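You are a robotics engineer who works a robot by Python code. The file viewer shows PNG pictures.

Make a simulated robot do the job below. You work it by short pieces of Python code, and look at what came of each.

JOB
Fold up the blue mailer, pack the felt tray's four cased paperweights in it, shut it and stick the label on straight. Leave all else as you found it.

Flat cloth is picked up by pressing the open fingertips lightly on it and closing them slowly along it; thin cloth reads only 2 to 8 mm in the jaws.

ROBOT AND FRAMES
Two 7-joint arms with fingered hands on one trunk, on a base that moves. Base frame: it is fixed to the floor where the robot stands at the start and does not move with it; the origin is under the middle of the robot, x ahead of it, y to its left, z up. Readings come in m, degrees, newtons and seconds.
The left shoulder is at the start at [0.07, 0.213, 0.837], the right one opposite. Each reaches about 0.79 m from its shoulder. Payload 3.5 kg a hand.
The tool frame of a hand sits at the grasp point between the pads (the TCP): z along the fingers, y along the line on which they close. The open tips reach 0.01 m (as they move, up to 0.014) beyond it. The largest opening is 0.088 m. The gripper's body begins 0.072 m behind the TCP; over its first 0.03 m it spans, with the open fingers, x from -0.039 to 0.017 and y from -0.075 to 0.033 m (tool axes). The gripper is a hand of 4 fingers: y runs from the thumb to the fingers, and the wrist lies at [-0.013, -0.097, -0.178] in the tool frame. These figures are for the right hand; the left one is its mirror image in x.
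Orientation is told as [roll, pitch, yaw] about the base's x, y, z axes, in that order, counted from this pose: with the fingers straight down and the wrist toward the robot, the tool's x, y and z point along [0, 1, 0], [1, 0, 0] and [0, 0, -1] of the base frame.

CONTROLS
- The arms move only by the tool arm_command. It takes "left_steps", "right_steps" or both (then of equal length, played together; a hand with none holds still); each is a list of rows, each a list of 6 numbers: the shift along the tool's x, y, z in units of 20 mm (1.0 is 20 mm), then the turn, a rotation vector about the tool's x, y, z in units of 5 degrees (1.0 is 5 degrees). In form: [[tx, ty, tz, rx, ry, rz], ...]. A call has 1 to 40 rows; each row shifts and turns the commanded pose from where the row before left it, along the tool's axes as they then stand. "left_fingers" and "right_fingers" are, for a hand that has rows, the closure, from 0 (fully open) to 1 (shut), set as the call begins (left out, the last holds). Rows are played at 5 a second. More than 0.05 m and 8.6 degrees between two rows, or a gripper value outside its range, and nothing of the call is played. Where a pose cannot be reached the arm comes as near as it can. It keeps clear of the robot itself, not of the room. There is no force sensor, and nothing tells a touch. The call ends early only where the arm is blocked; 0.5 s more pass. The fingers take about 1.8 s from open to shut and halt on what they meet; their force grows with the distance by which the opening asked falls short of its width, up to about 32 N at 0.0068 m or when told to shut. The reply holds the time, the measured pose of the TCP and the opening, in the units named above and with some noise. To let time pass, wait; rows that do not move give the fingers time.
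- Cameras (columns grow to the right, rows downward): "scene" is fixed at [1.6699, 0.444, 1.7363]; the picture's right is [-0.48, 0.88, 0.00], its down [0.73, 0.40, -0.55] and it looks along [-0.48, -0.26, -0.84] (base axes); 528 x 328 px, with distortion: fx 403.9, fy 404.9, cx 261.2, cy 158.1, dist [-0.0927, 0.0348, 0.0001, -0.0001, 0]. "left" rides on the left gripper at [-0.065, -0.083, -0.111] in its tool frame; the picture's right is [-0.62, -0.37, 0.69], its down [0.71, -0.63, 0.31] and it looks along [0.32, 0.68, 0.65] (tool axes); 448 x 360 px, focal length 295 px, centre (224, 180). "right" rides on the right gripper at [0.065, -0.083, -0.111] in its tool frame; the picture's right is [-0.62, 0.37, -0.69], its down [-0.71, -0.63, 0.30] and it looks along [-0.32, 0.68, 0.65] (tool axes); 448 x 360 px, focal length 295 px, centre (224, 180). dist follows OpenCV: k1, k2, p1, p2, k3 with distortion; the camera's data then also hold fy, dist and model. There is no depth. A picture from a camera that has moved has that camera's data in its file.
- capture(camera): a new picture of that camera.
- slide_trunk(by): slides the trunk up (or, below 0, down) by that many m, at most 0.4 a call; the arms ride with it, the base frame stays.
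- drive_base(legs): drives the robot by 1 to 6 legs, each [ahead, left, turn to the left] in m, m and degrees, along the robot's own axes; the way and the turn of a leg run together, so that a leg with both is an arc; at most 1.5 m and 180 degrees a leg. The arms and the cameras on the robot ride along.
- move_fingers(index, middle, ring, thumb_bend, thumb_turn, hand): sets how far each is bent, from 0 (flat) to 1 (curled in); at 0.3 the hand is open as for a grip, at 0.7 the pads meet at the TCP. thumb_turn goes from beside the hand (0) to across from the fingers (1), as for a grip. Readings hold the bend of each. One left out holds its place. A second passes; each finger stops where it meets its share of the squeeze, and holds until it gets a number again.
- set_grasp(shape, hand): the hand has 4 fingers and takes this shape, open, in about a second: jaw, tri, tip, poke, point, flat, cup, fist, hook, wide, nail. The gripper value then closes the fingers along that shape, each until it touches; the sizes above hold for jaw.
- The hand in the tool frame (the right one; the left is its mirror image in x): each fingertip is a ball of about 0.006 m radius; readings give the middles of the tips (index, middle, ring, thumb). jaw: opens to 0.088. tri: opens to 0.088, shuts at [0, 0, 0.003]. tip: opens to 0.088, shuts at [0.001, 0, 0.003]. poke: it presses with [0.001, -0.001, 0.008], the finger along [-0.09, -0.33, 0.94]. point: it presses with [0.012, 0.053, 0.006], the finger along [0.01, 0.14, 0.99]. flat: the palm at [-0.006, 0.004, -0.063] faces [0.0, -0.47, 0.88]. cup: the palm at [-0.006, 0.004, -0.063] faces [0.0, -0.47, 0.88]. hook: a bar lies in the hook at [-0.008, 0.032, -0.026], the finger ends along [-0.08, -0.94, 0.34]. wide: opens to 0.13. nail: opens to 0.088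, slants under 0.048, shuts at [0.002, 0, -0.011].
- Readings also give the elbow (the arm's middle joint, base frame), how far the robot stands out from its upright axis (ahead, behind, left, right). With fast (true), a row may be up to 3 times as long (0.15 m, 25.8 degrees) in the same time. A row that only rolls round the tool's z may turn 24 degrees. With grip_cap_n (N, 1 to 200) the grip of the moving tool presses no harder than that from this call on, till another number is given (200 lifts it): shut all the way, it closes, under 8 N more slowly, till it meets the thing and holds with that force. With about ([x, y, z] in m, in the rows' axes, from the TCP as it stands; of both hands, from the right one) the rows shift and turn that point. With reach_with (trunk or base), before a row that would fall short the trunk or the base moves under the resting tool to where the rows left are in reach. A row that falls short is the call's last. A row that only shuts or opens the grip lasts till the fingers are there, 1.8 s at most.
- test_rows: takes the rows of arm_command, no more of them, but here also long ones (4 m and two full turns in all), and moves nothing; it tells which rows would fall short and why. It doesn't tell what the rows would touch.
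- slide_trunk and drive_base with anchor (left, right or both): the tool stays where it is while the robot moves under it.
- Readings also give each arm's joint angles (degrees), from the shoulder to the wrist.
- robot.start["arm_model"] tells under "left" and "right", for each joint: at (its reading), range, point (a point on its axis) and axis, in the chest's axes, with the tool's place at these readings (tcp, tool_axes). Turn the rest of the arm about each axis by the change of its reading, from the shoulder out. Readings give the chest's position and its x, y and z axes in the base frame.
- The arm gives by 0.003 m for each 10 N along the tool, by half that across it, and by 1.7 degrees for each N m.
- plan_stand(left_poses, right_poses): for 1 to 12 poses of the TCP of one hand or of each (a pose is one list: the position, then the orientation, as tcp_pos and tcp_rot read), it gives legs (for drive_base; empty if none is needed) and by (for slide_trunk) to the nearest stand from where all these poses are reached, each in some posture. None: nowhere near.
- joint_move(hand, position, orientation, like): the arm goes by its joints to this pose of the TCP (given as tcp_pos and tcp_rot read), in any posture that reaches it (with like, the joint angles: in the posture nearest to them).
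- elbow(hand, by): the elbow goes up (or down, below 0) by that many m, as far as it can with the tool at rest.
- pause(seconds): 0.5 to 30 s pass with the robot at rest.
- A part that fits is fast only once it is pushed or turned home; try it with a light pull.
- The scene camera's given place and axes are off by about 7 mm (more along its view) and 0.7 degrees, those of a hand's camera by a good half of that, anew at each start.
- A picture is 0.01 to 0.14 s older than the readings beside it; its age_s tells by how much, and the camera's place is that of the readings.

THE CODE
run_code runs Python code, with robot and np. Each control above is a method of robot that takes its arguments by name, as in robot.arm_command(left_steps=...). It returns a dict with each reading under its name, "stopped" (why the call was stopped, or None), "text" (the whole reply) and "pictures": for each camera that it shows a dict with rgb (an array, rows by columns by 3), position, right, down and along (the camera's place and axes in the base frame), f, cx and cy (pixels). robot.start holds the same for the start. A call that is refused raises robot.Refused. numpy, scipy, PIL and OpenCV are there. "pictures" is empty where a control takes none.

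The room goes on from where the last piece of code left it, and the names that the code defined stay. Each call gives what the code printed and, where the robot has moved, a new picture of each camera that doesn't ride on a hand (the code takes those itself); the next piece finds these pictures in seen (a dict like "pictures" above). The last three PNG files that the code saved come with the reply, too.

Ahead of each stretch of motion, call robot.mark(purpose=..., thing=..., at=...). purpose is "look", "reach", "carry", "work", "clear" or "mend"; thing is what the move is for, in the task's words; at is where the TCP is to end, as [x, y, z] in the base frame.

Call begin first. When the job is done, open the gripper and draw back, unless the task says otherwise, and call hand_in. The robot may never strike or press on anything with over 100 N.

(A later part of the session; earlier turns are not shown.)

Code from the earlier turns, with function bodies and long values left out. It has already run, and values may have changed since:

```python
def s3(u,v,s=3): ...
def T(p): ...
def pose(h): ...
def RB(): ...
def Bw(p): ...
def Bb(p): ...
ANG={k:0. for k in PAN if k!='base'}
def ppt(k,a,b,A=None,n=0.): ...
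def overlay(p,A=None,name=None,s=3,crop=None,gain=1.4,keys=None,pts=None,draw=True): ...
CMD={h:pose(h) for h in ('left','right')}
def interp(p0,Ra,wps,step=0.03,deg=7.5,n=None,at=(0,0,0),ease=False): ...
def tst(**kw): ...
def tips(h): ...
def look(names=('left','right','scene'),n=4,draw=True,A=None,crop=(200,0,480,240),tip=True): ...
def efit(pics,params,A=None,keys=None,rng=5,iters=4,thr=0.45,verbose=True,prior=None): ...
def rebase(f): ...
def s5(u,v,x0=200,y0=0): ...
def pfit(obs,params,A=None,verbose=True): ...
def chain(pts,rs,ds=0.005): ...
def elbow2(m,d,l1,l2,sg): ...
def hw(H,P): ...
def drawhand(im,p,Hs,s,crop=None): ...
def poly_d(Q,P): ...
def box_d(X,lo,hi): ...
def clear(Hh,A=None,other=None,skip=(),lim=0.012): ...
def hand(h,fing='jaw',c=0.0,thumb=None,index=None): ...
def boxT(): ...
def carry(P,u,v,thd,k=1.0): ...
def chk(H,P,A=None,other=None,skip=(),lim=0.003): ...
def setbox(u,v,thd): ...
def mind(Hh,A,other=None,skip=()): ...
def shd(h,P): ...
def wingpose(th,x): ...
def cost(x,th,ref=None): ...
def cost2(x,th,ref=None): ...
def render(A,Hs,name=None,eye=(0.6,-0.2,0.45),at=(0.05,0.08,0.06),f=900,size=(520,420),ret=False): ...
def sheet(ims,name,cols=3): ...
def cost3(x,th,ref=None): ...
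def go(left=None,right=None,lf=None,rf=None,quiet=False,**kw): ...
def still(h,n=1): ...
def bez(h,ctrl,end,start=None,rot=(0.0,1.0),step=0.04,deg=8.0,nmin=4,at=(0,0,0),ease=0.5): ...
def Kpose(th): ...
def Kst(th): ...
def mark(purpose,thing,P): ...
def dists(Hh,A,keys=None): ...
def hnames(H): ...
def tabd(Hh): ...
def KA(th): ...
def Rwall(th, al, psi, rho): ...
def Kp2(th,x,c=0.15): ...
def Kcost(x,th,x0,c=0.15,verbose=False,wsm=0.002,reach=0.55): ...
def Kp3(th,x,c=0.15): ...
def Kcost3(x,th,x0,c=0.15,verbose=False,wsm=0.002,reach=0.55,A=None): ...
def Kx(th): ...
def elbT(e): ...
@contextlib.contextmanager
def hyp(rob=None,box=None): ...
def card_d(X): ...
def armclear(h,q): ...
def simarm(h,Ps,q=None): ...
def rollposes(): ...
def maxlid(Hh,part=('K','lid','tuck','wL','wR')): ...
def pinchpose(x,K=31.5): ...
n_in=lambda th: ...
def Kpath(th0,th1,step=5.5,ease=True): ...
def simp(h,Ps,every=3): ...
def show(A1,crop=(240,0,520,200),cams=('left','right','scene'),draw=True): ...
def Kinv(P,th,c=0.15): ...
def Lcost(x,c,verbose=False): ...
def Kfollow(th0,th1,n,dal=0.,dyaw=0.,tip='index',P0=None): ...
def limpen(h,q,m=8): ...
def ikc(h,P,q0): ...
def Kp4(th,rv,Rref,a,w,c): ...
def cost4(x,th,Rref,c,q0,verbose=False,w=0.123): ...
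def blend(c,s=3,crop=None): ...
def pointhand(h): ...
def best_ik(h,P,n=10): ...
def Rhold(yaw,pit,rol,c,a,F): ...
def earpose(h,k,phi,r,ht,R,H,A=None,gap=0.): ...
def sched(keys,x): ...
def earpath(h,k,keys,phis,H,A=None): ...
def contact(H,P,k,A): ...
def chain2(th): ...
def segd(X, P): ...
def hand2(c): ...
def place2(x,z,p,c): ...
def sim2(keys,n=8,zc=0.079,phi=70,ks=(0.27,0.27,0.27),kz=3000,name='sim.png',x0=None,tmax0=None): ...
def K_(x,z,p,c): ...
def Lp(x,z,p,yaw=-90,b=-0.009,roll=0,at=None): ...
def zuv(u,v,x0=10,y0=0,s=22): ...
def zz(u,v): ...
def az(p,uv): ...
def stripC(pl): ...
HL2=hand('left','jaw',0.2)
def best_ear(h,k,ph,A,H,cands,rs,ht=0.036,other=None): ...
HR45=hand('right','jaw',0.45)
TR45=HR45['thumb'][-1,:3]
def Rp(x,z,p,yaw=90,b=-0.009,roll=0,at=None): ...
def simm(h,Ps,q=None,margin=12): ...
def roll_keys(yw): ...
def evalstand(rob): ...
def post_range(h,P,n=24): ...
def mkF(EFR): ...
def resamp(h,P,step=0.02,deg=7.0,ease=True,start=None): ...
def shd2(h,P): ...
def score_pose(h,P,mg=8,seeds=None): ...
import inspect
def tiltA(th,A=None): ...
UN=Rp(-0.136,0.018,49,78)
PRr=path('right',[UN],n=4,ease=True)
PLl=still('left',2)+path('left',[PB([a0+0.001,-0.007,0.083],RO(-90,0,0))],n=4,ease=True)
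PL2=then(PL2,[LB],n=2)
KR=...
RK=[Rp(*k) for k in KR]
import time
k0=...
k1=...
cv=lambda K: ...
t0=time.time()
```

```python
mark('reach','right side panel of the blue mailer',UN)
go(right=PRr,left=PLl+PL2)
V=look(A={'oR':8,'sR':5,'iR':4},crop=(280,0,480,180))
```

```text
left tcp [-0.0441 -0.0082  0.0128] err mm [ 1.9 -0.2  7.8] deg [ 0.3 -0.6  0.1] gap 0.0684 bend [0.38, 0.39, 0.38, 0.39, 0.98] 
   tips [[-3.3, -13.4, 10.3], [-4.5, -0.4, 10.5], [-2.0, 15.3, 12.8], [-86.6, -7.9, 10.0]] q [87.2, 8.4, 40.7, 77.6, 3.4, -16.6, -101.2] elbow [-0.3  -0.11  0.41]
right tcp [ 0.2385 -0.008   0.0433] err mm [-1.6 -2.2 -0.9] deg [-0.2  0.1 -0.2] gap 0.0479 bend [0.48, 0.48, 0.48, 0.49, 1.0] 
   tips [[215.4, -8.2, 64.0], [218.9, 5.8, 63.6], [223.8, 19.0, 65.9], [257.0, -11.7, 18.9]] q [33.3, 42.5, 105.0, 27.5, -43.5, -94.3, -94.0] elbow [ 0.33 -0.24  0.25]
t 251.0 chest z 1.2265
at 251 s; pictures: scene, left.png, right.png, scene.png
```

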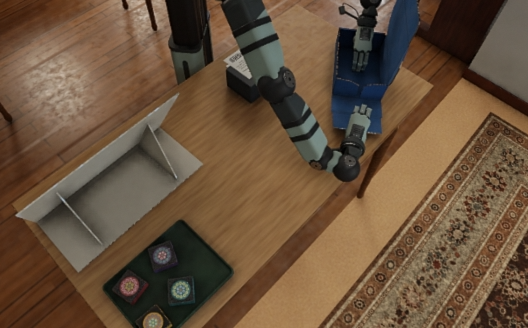

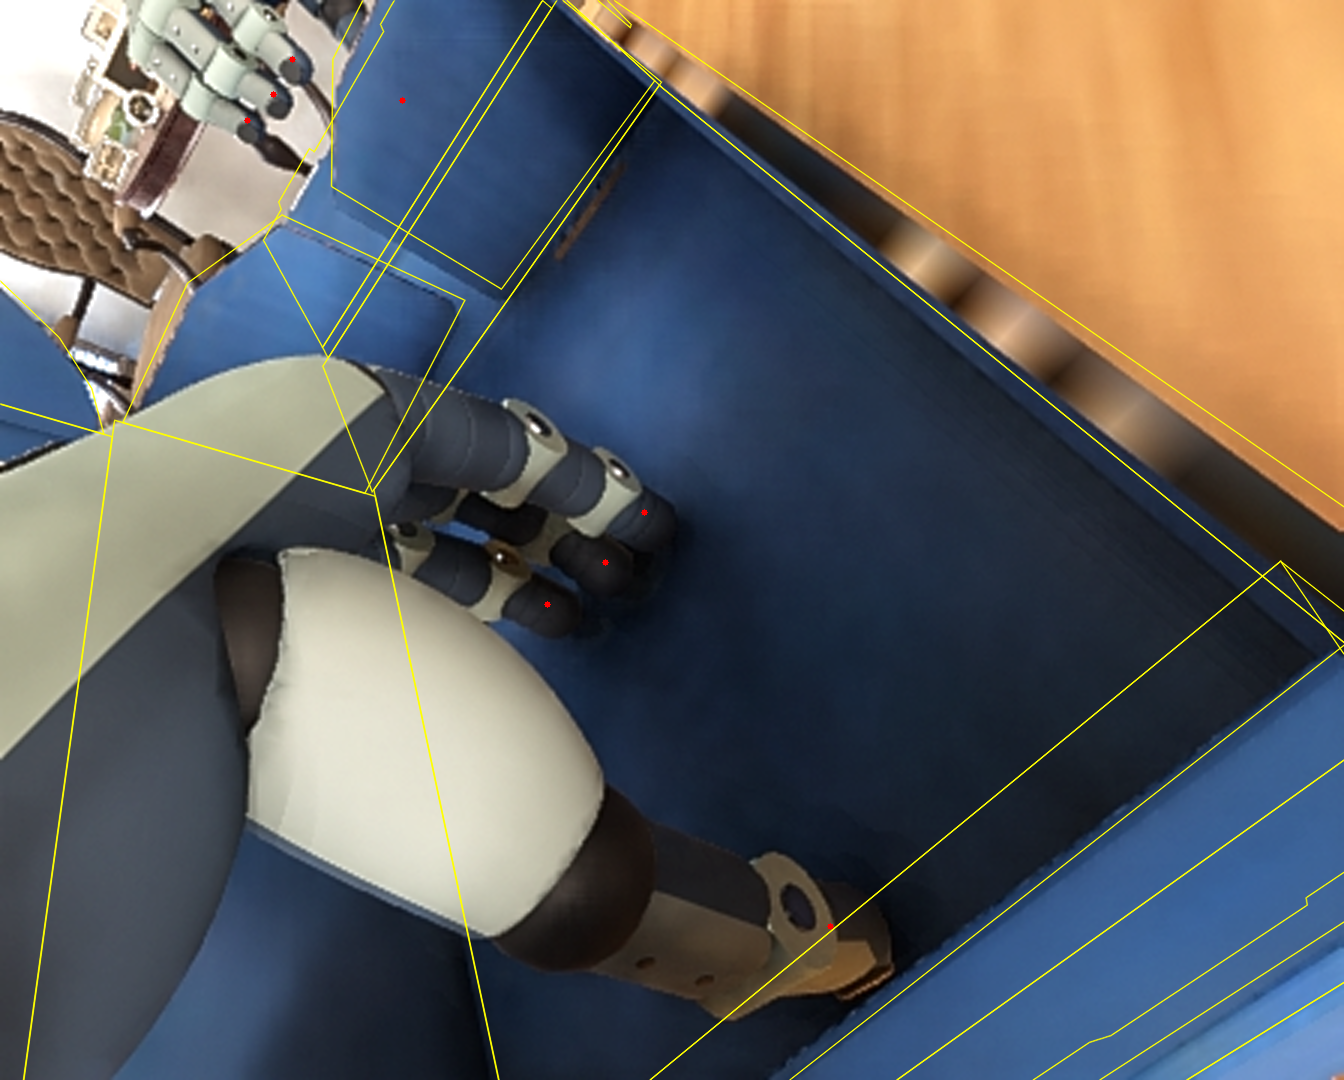

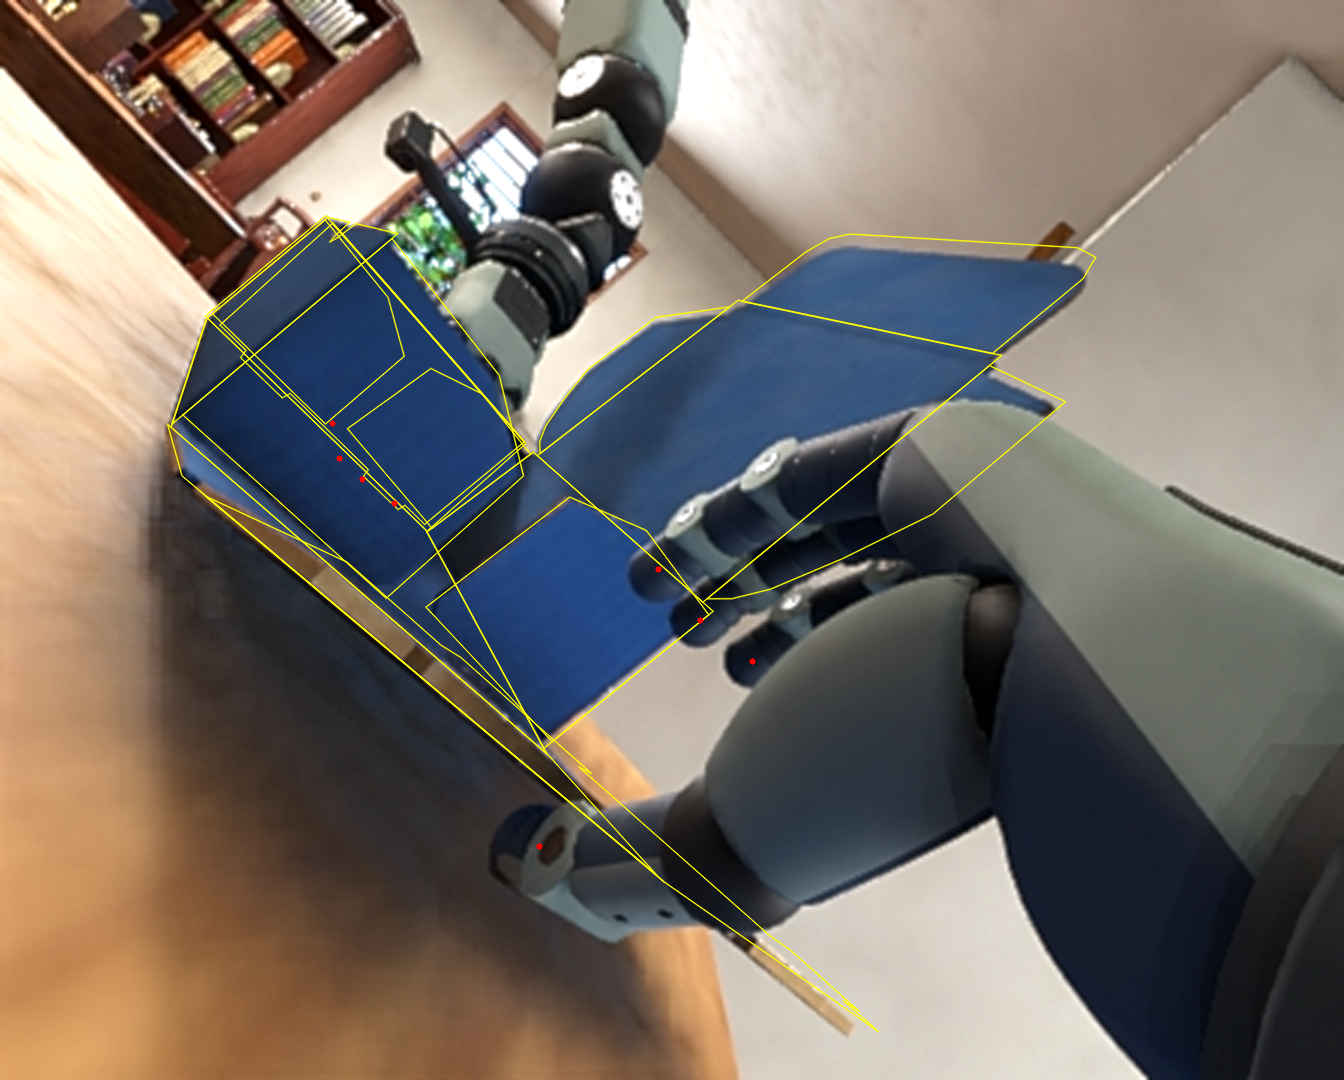

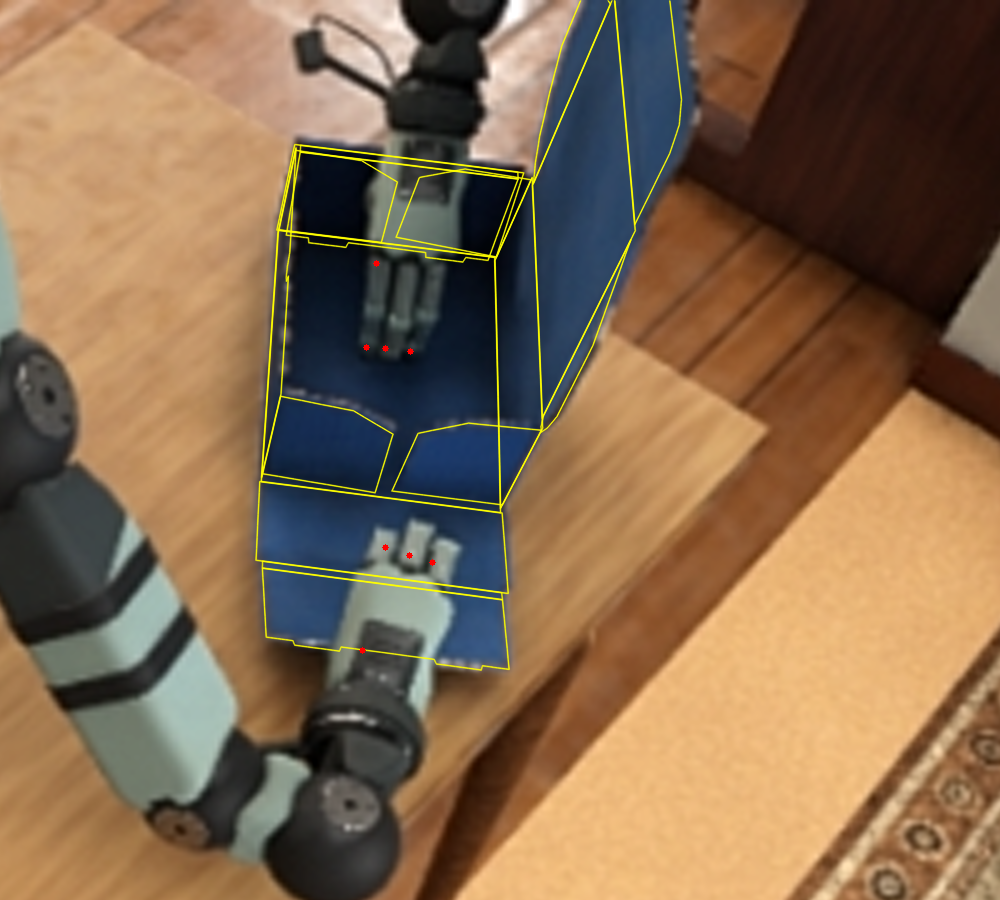

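```python
A1={'oR':8,'sR':5,'iR':4}
f=efit([V['scene'],V['right'],V['left']],['da','db','dth','F','K','lid'],A=A1,keys=['base','F','K','oL','sL','oR','eFR','eBR','lid','wL'],rng=4)
show({**A1,**f},crop=(280,0,480,180))
```

```text
{'da': (-3.5, 0.5), 'db': (2.1, 0.3), 'dth': (-0.9, 0.1), 'F': (90.5, 0.2), 'K': (87.6, 0.5), 'lid': (-3.5, 0.7)} n [146, 89, 28] med 0.47
at 251 s; pictures: left.png, right.png, scene.png
```

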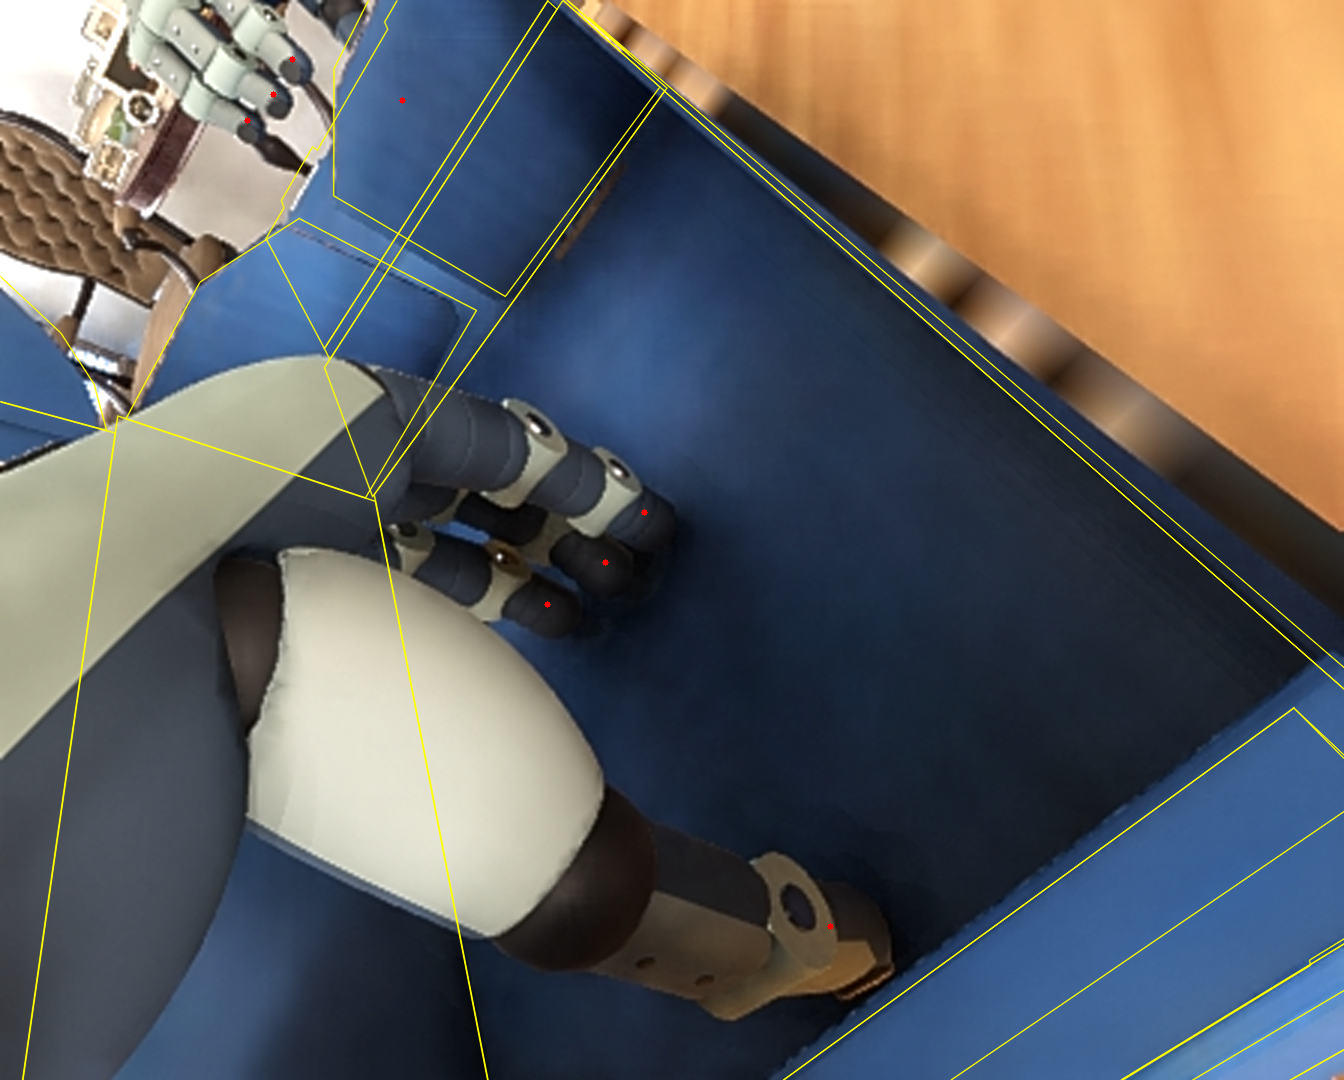

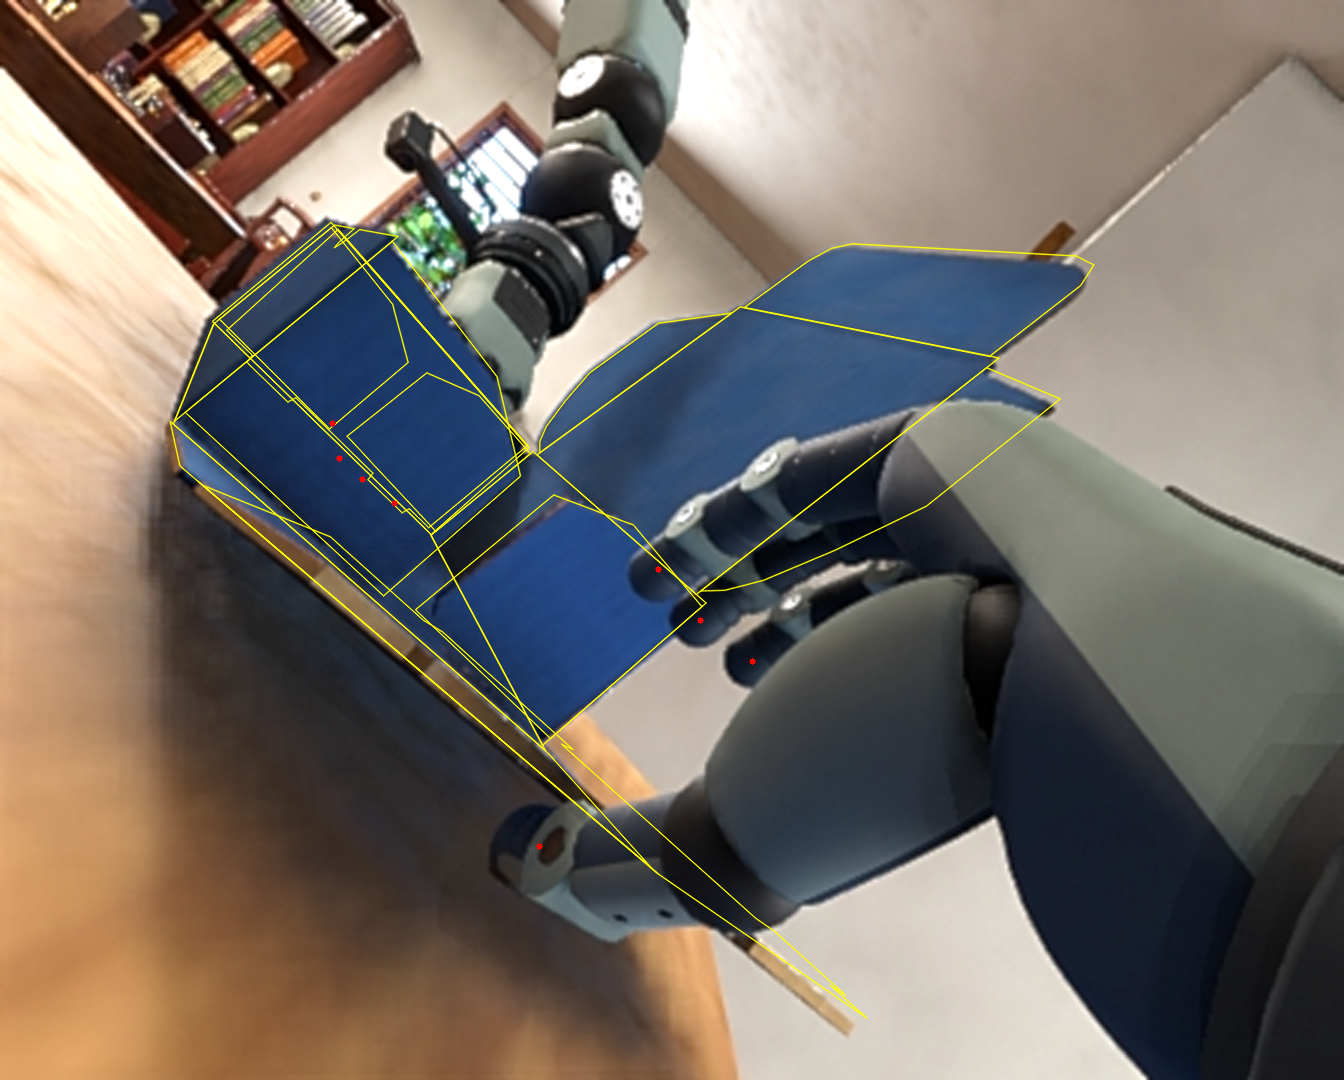

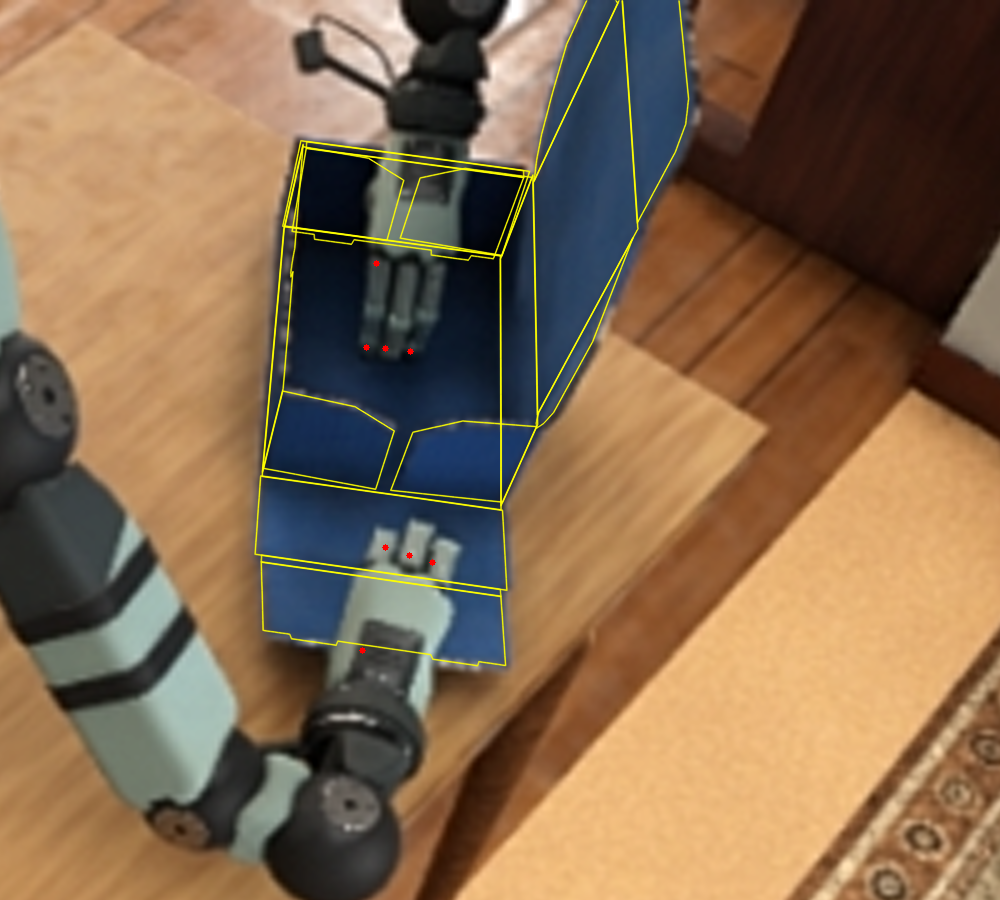

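```python
rebase({'da':-2.3,'db':0.8,'dth':-0.2});ANG.update(K=85.5,lid=-1)
def unbias(h,d): CMD[h]=(CMD[h][0]+RB()@np.array(d)*1e-3,CMD[h][1])
unbias('right',[-1.8,-1.0,-0.5])
KR=[(-0.130,0.027,52,79),(-0.117,0.062,57,81),(-0.095,0.092,63,83),(-0.067,0.112,68,84),(-0.022,0.121,75,86),(0.001,0.112,77,87),(0.002,0.104,80,87),(0.002,0.096,79,87),(-0.001,0.086,76,88),(-0.005,0.080,67,89),(-0.008,0.075,54,90),(-0.008,0.069,36,90),(-0.008,0.066,20,90),(-0.0085,0.052,0,90),(-0.0085,0.036,0,90)]
RK=[Rp(*k) for k in KR]
R1=interp(*CMD['right'],RK[:6],step=0.022,deg=7,at=TR45,ease=True)
R2=interp(*RK[5],RK[6:],step=0.012,deg=7,at=TR45,ease=True)
print(len(R1),len(R2),chk(HR45,R1+R2,other=hw(HL2,pose('left')),skip=('oR','sR','iR'),lim=0.02))
if tst(right=R1+R2):
    mark('work','right side wall of the blue mailer',R1)
    go(right=R1)
    V=look(A={'oR':87,'sR':13,'iR':11},crop=(280,0,480,180))
```

```text
11 18 {'thumb-eFR': (0.3, 24), 'thumb-eBR': (9.9, 28), 'thenar-eBR': (19.3, 28), 'thenar-eFR': (14.7, 28)}
every row is in reach
left tcp [-0.044  -0.0093  0.0136] err mm [-0.3 -0.4  8.6] deg [ 0.1 -0.9 -0.1] gap 0.0691 bend [0.38, 0.38, 0.38, 0.39, 0.99] 
   tips [[-3.1, -14.5, 11.3], [-3.4, -0.9, 11.2], [-1.8, 14.2, 13.7], [-86.4, -9.5, 10.9]] q [87.4, 8.6, 40.7, 77.9, 3.2, -16.8, -101.4] elbow [-0.3  -0.11  0.41]
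right tcp [ 0.1164 -0.0084  0.1419] err mm [-0.4  0.5 -0.3] deg [-0.1 -0.2  0.2] gap 0.0479 bend [0.48, 0.48, 0.48, 0.49, 0.99] 
   tips [[105.8, -12.9, 170.7], [106.8, 1.4, 170.1], [110.3, 15.3, 171.3], [121.2, -9.4, 110.1]] q [27.9, 38.9, 120.4, 52.9, -41.0, -92.4, -89.4] elbow [ 0.32 -0.25  0.23]
t 254.5 chest z 1.2245
at 254 s; pictures: scene, left.png, right.png, scene.png
```

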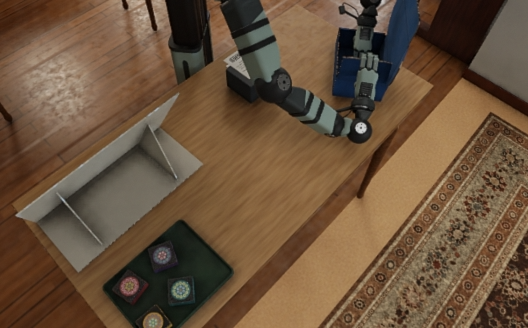

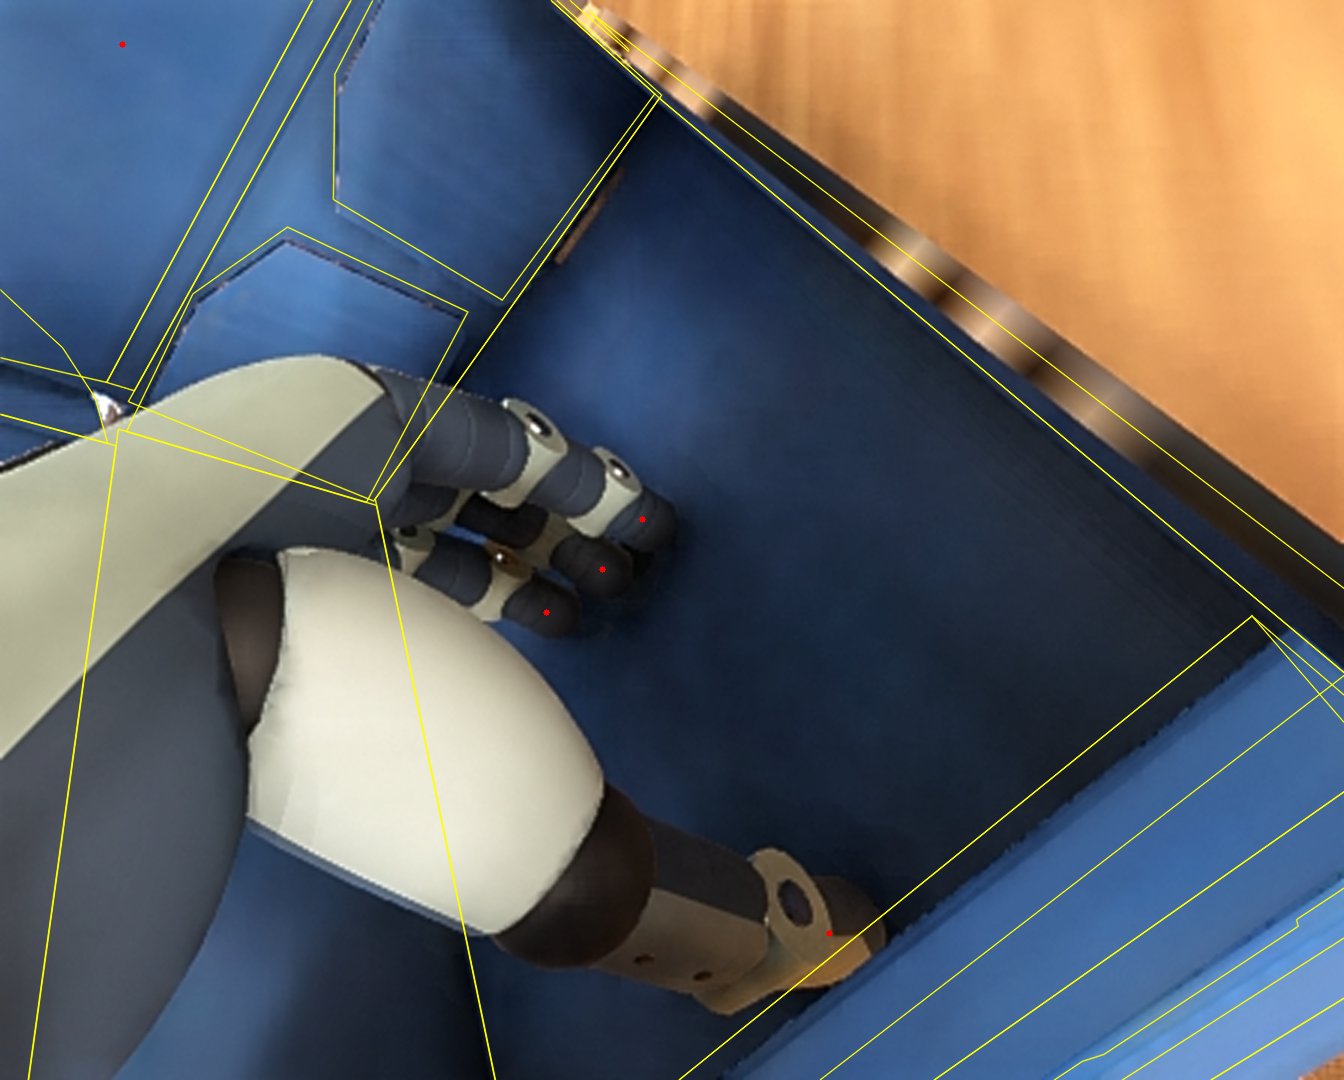

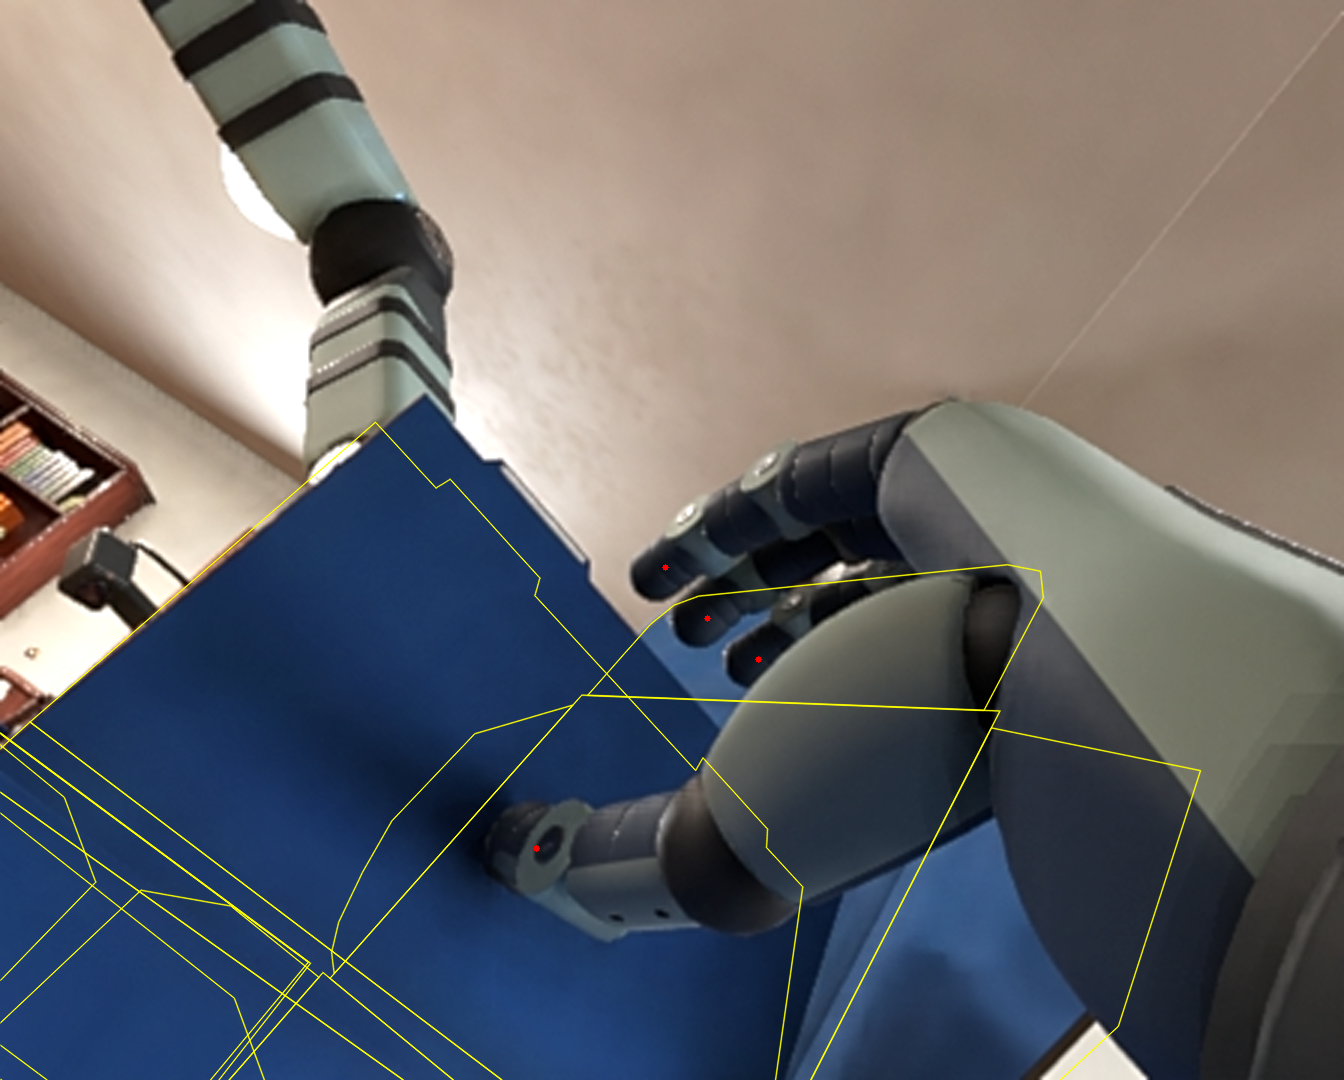

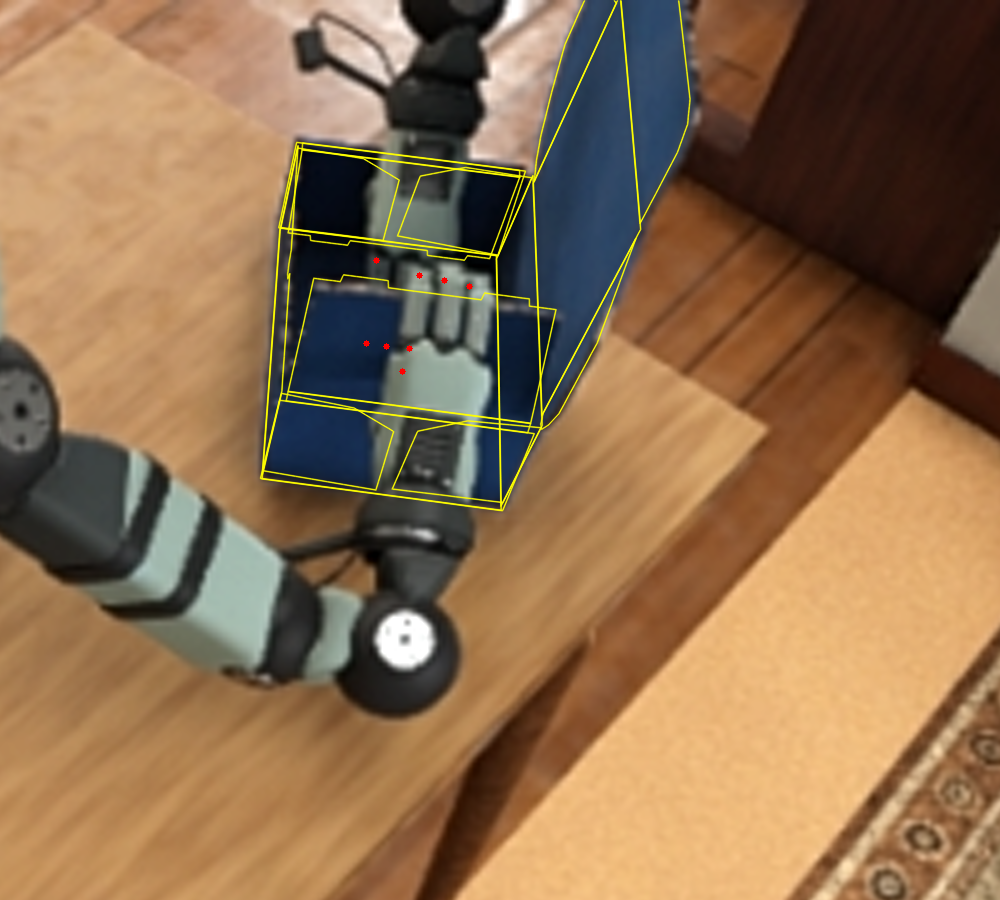

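```python
f=pfit([(V['right'],'iR',(0.2727,-0.0705),s3(426,394)),(V['right'],'iR',(0.277,-0.054),s3(502,459)),(V['right'],'iR',(0.277,-0.028),s3(589,560)),(V['right'],'oR',(0.1935,-0.077),s3(0,748)),
 (V['scene'],'iR',(0.2727,0.0705),s5(560,318,280)),(V['scene'],'iR',(0.2727,-0.0705),s5(314,284,280))],['oR','sR','iR'],A={'oR':87,'sR':9,'iR':9})
A1={**ANG,**f};print('tip',ppt('iR',0.2727,0,A1),'outer top',ppt('oR',0.1935,0,A1),tips('right'))
overlay(V['right'],A1,name='right.png',keys=['oR','sR','iR']);0
```

```text
{'oR': 88.8, 'sR': -24.7, 'iR': 36.8} [-2.3, -0.6, -1.2, -2.1, 0.5, -0.3, -19.7, -0.4, -0.5, 0.9, -0.1, 1.4]
tip [0.10980907 0.         0.1531251 ] outer top [0.120413   0.         0.07593258] [[ 0.10582109 -0.01293877  0.17070572]
 [ 0.10676122  0.0014315   0.17012145]
 [ 0.11034822  0.01527416  0.17129379]
 [ 0.1211617  -0.00938339  0.11005554]]
at 254 s; pictures: right.png
```

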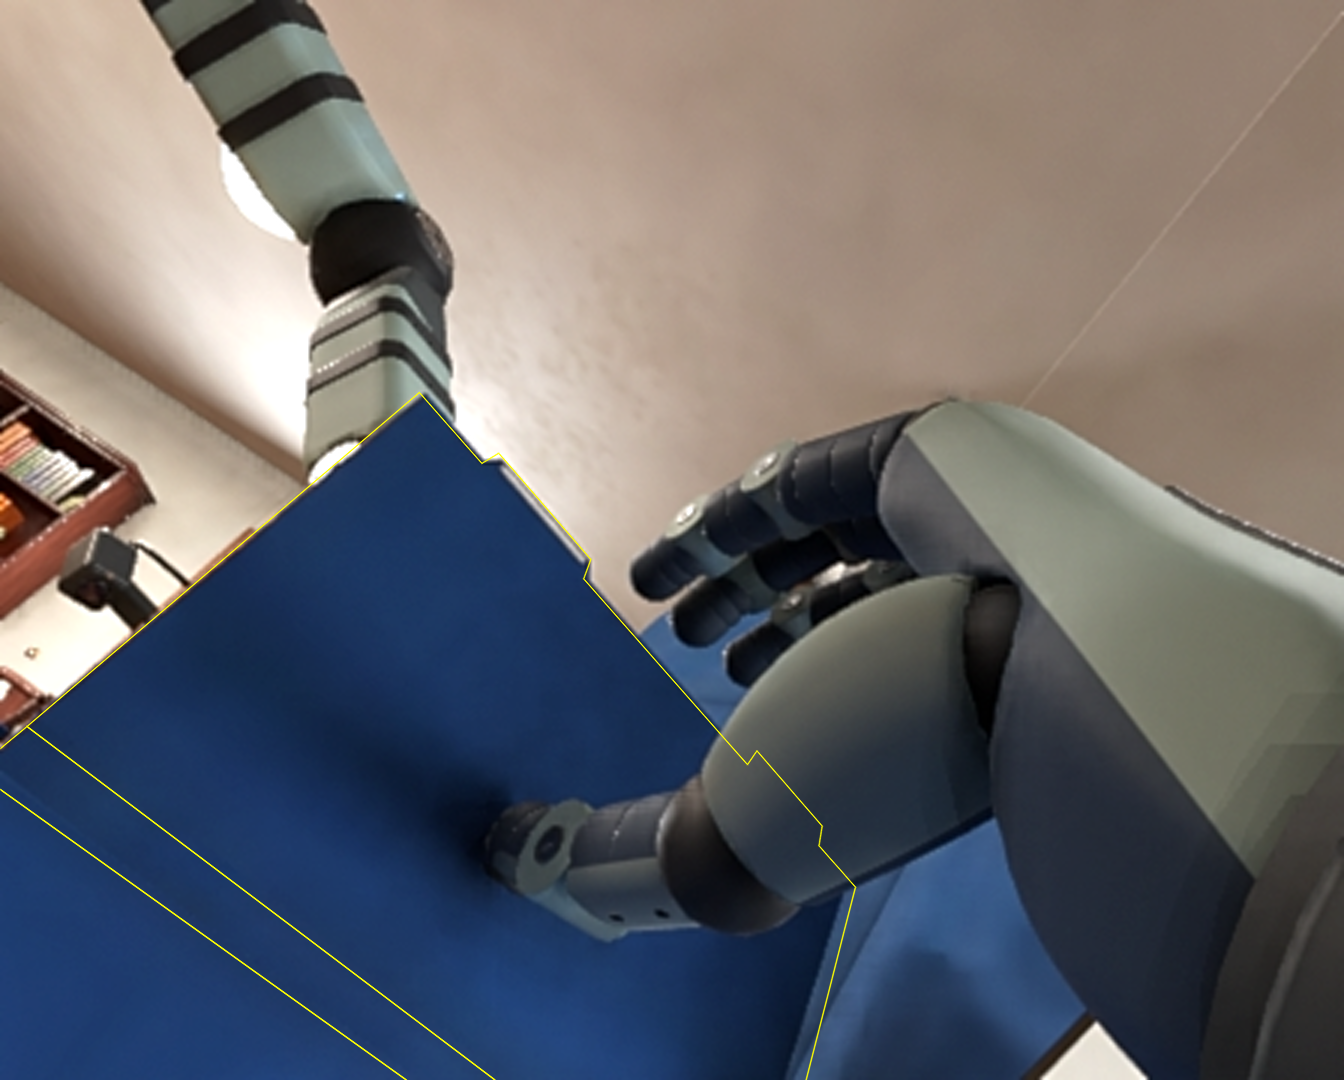

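```python
Pq=interp(*CMD['right'],[Rp(0.006,0.107,84,87)],n=3,at=TR45,ease=True)
if tst(right=Pq):
    go(right=Pq)
    V=look(A={'oR':91,'sR':9,'iR':8},crop=(280,0,480,180))
```

```text
every row is in reach
left tcp [-0.044  -0.0092  0.0136] err mm [-0.3 -0.3  8.6] deg [ 0.2 -1.  -0.1] gap 0.0688 bend [0.38, 0.38, 0.38, 0.4, 0.98] 
   tips [[-3.1, -14.4, 11.4], [-3.3, -0.8, 11.2], [-1.8, 14.2, 13.8], [-86.3, -9.4, 10.9]] q [87.3, 8.7, 40.7, 77.9, 3.1, -16.9, -101.4] elbow [-0.3  -0.11  0.41]
right tcp [ 0.1167 -0.0089  0.1376] err mm [1.3 0.2 0.5] deg [-0.   0.1 -0. ] gap 0.0475 bend [0.48, 0.48, 0.48, 0.47, 1.0] 
   tips [[109.9, -13.7, 167.5], [110.8, 0.7, 166.9], [114.6, 14.5, 167.7], [116.8, -9.6, 108.3]] q [25.5, 31.3, 131.7, 44.7, -33.9, -101.8, -92.4] elbow [ 0.29 -0.25  0.22]
t 255.6 chest z 1.2245
at 256 s; pictures: scene, left.png, right.png, scene.png
```

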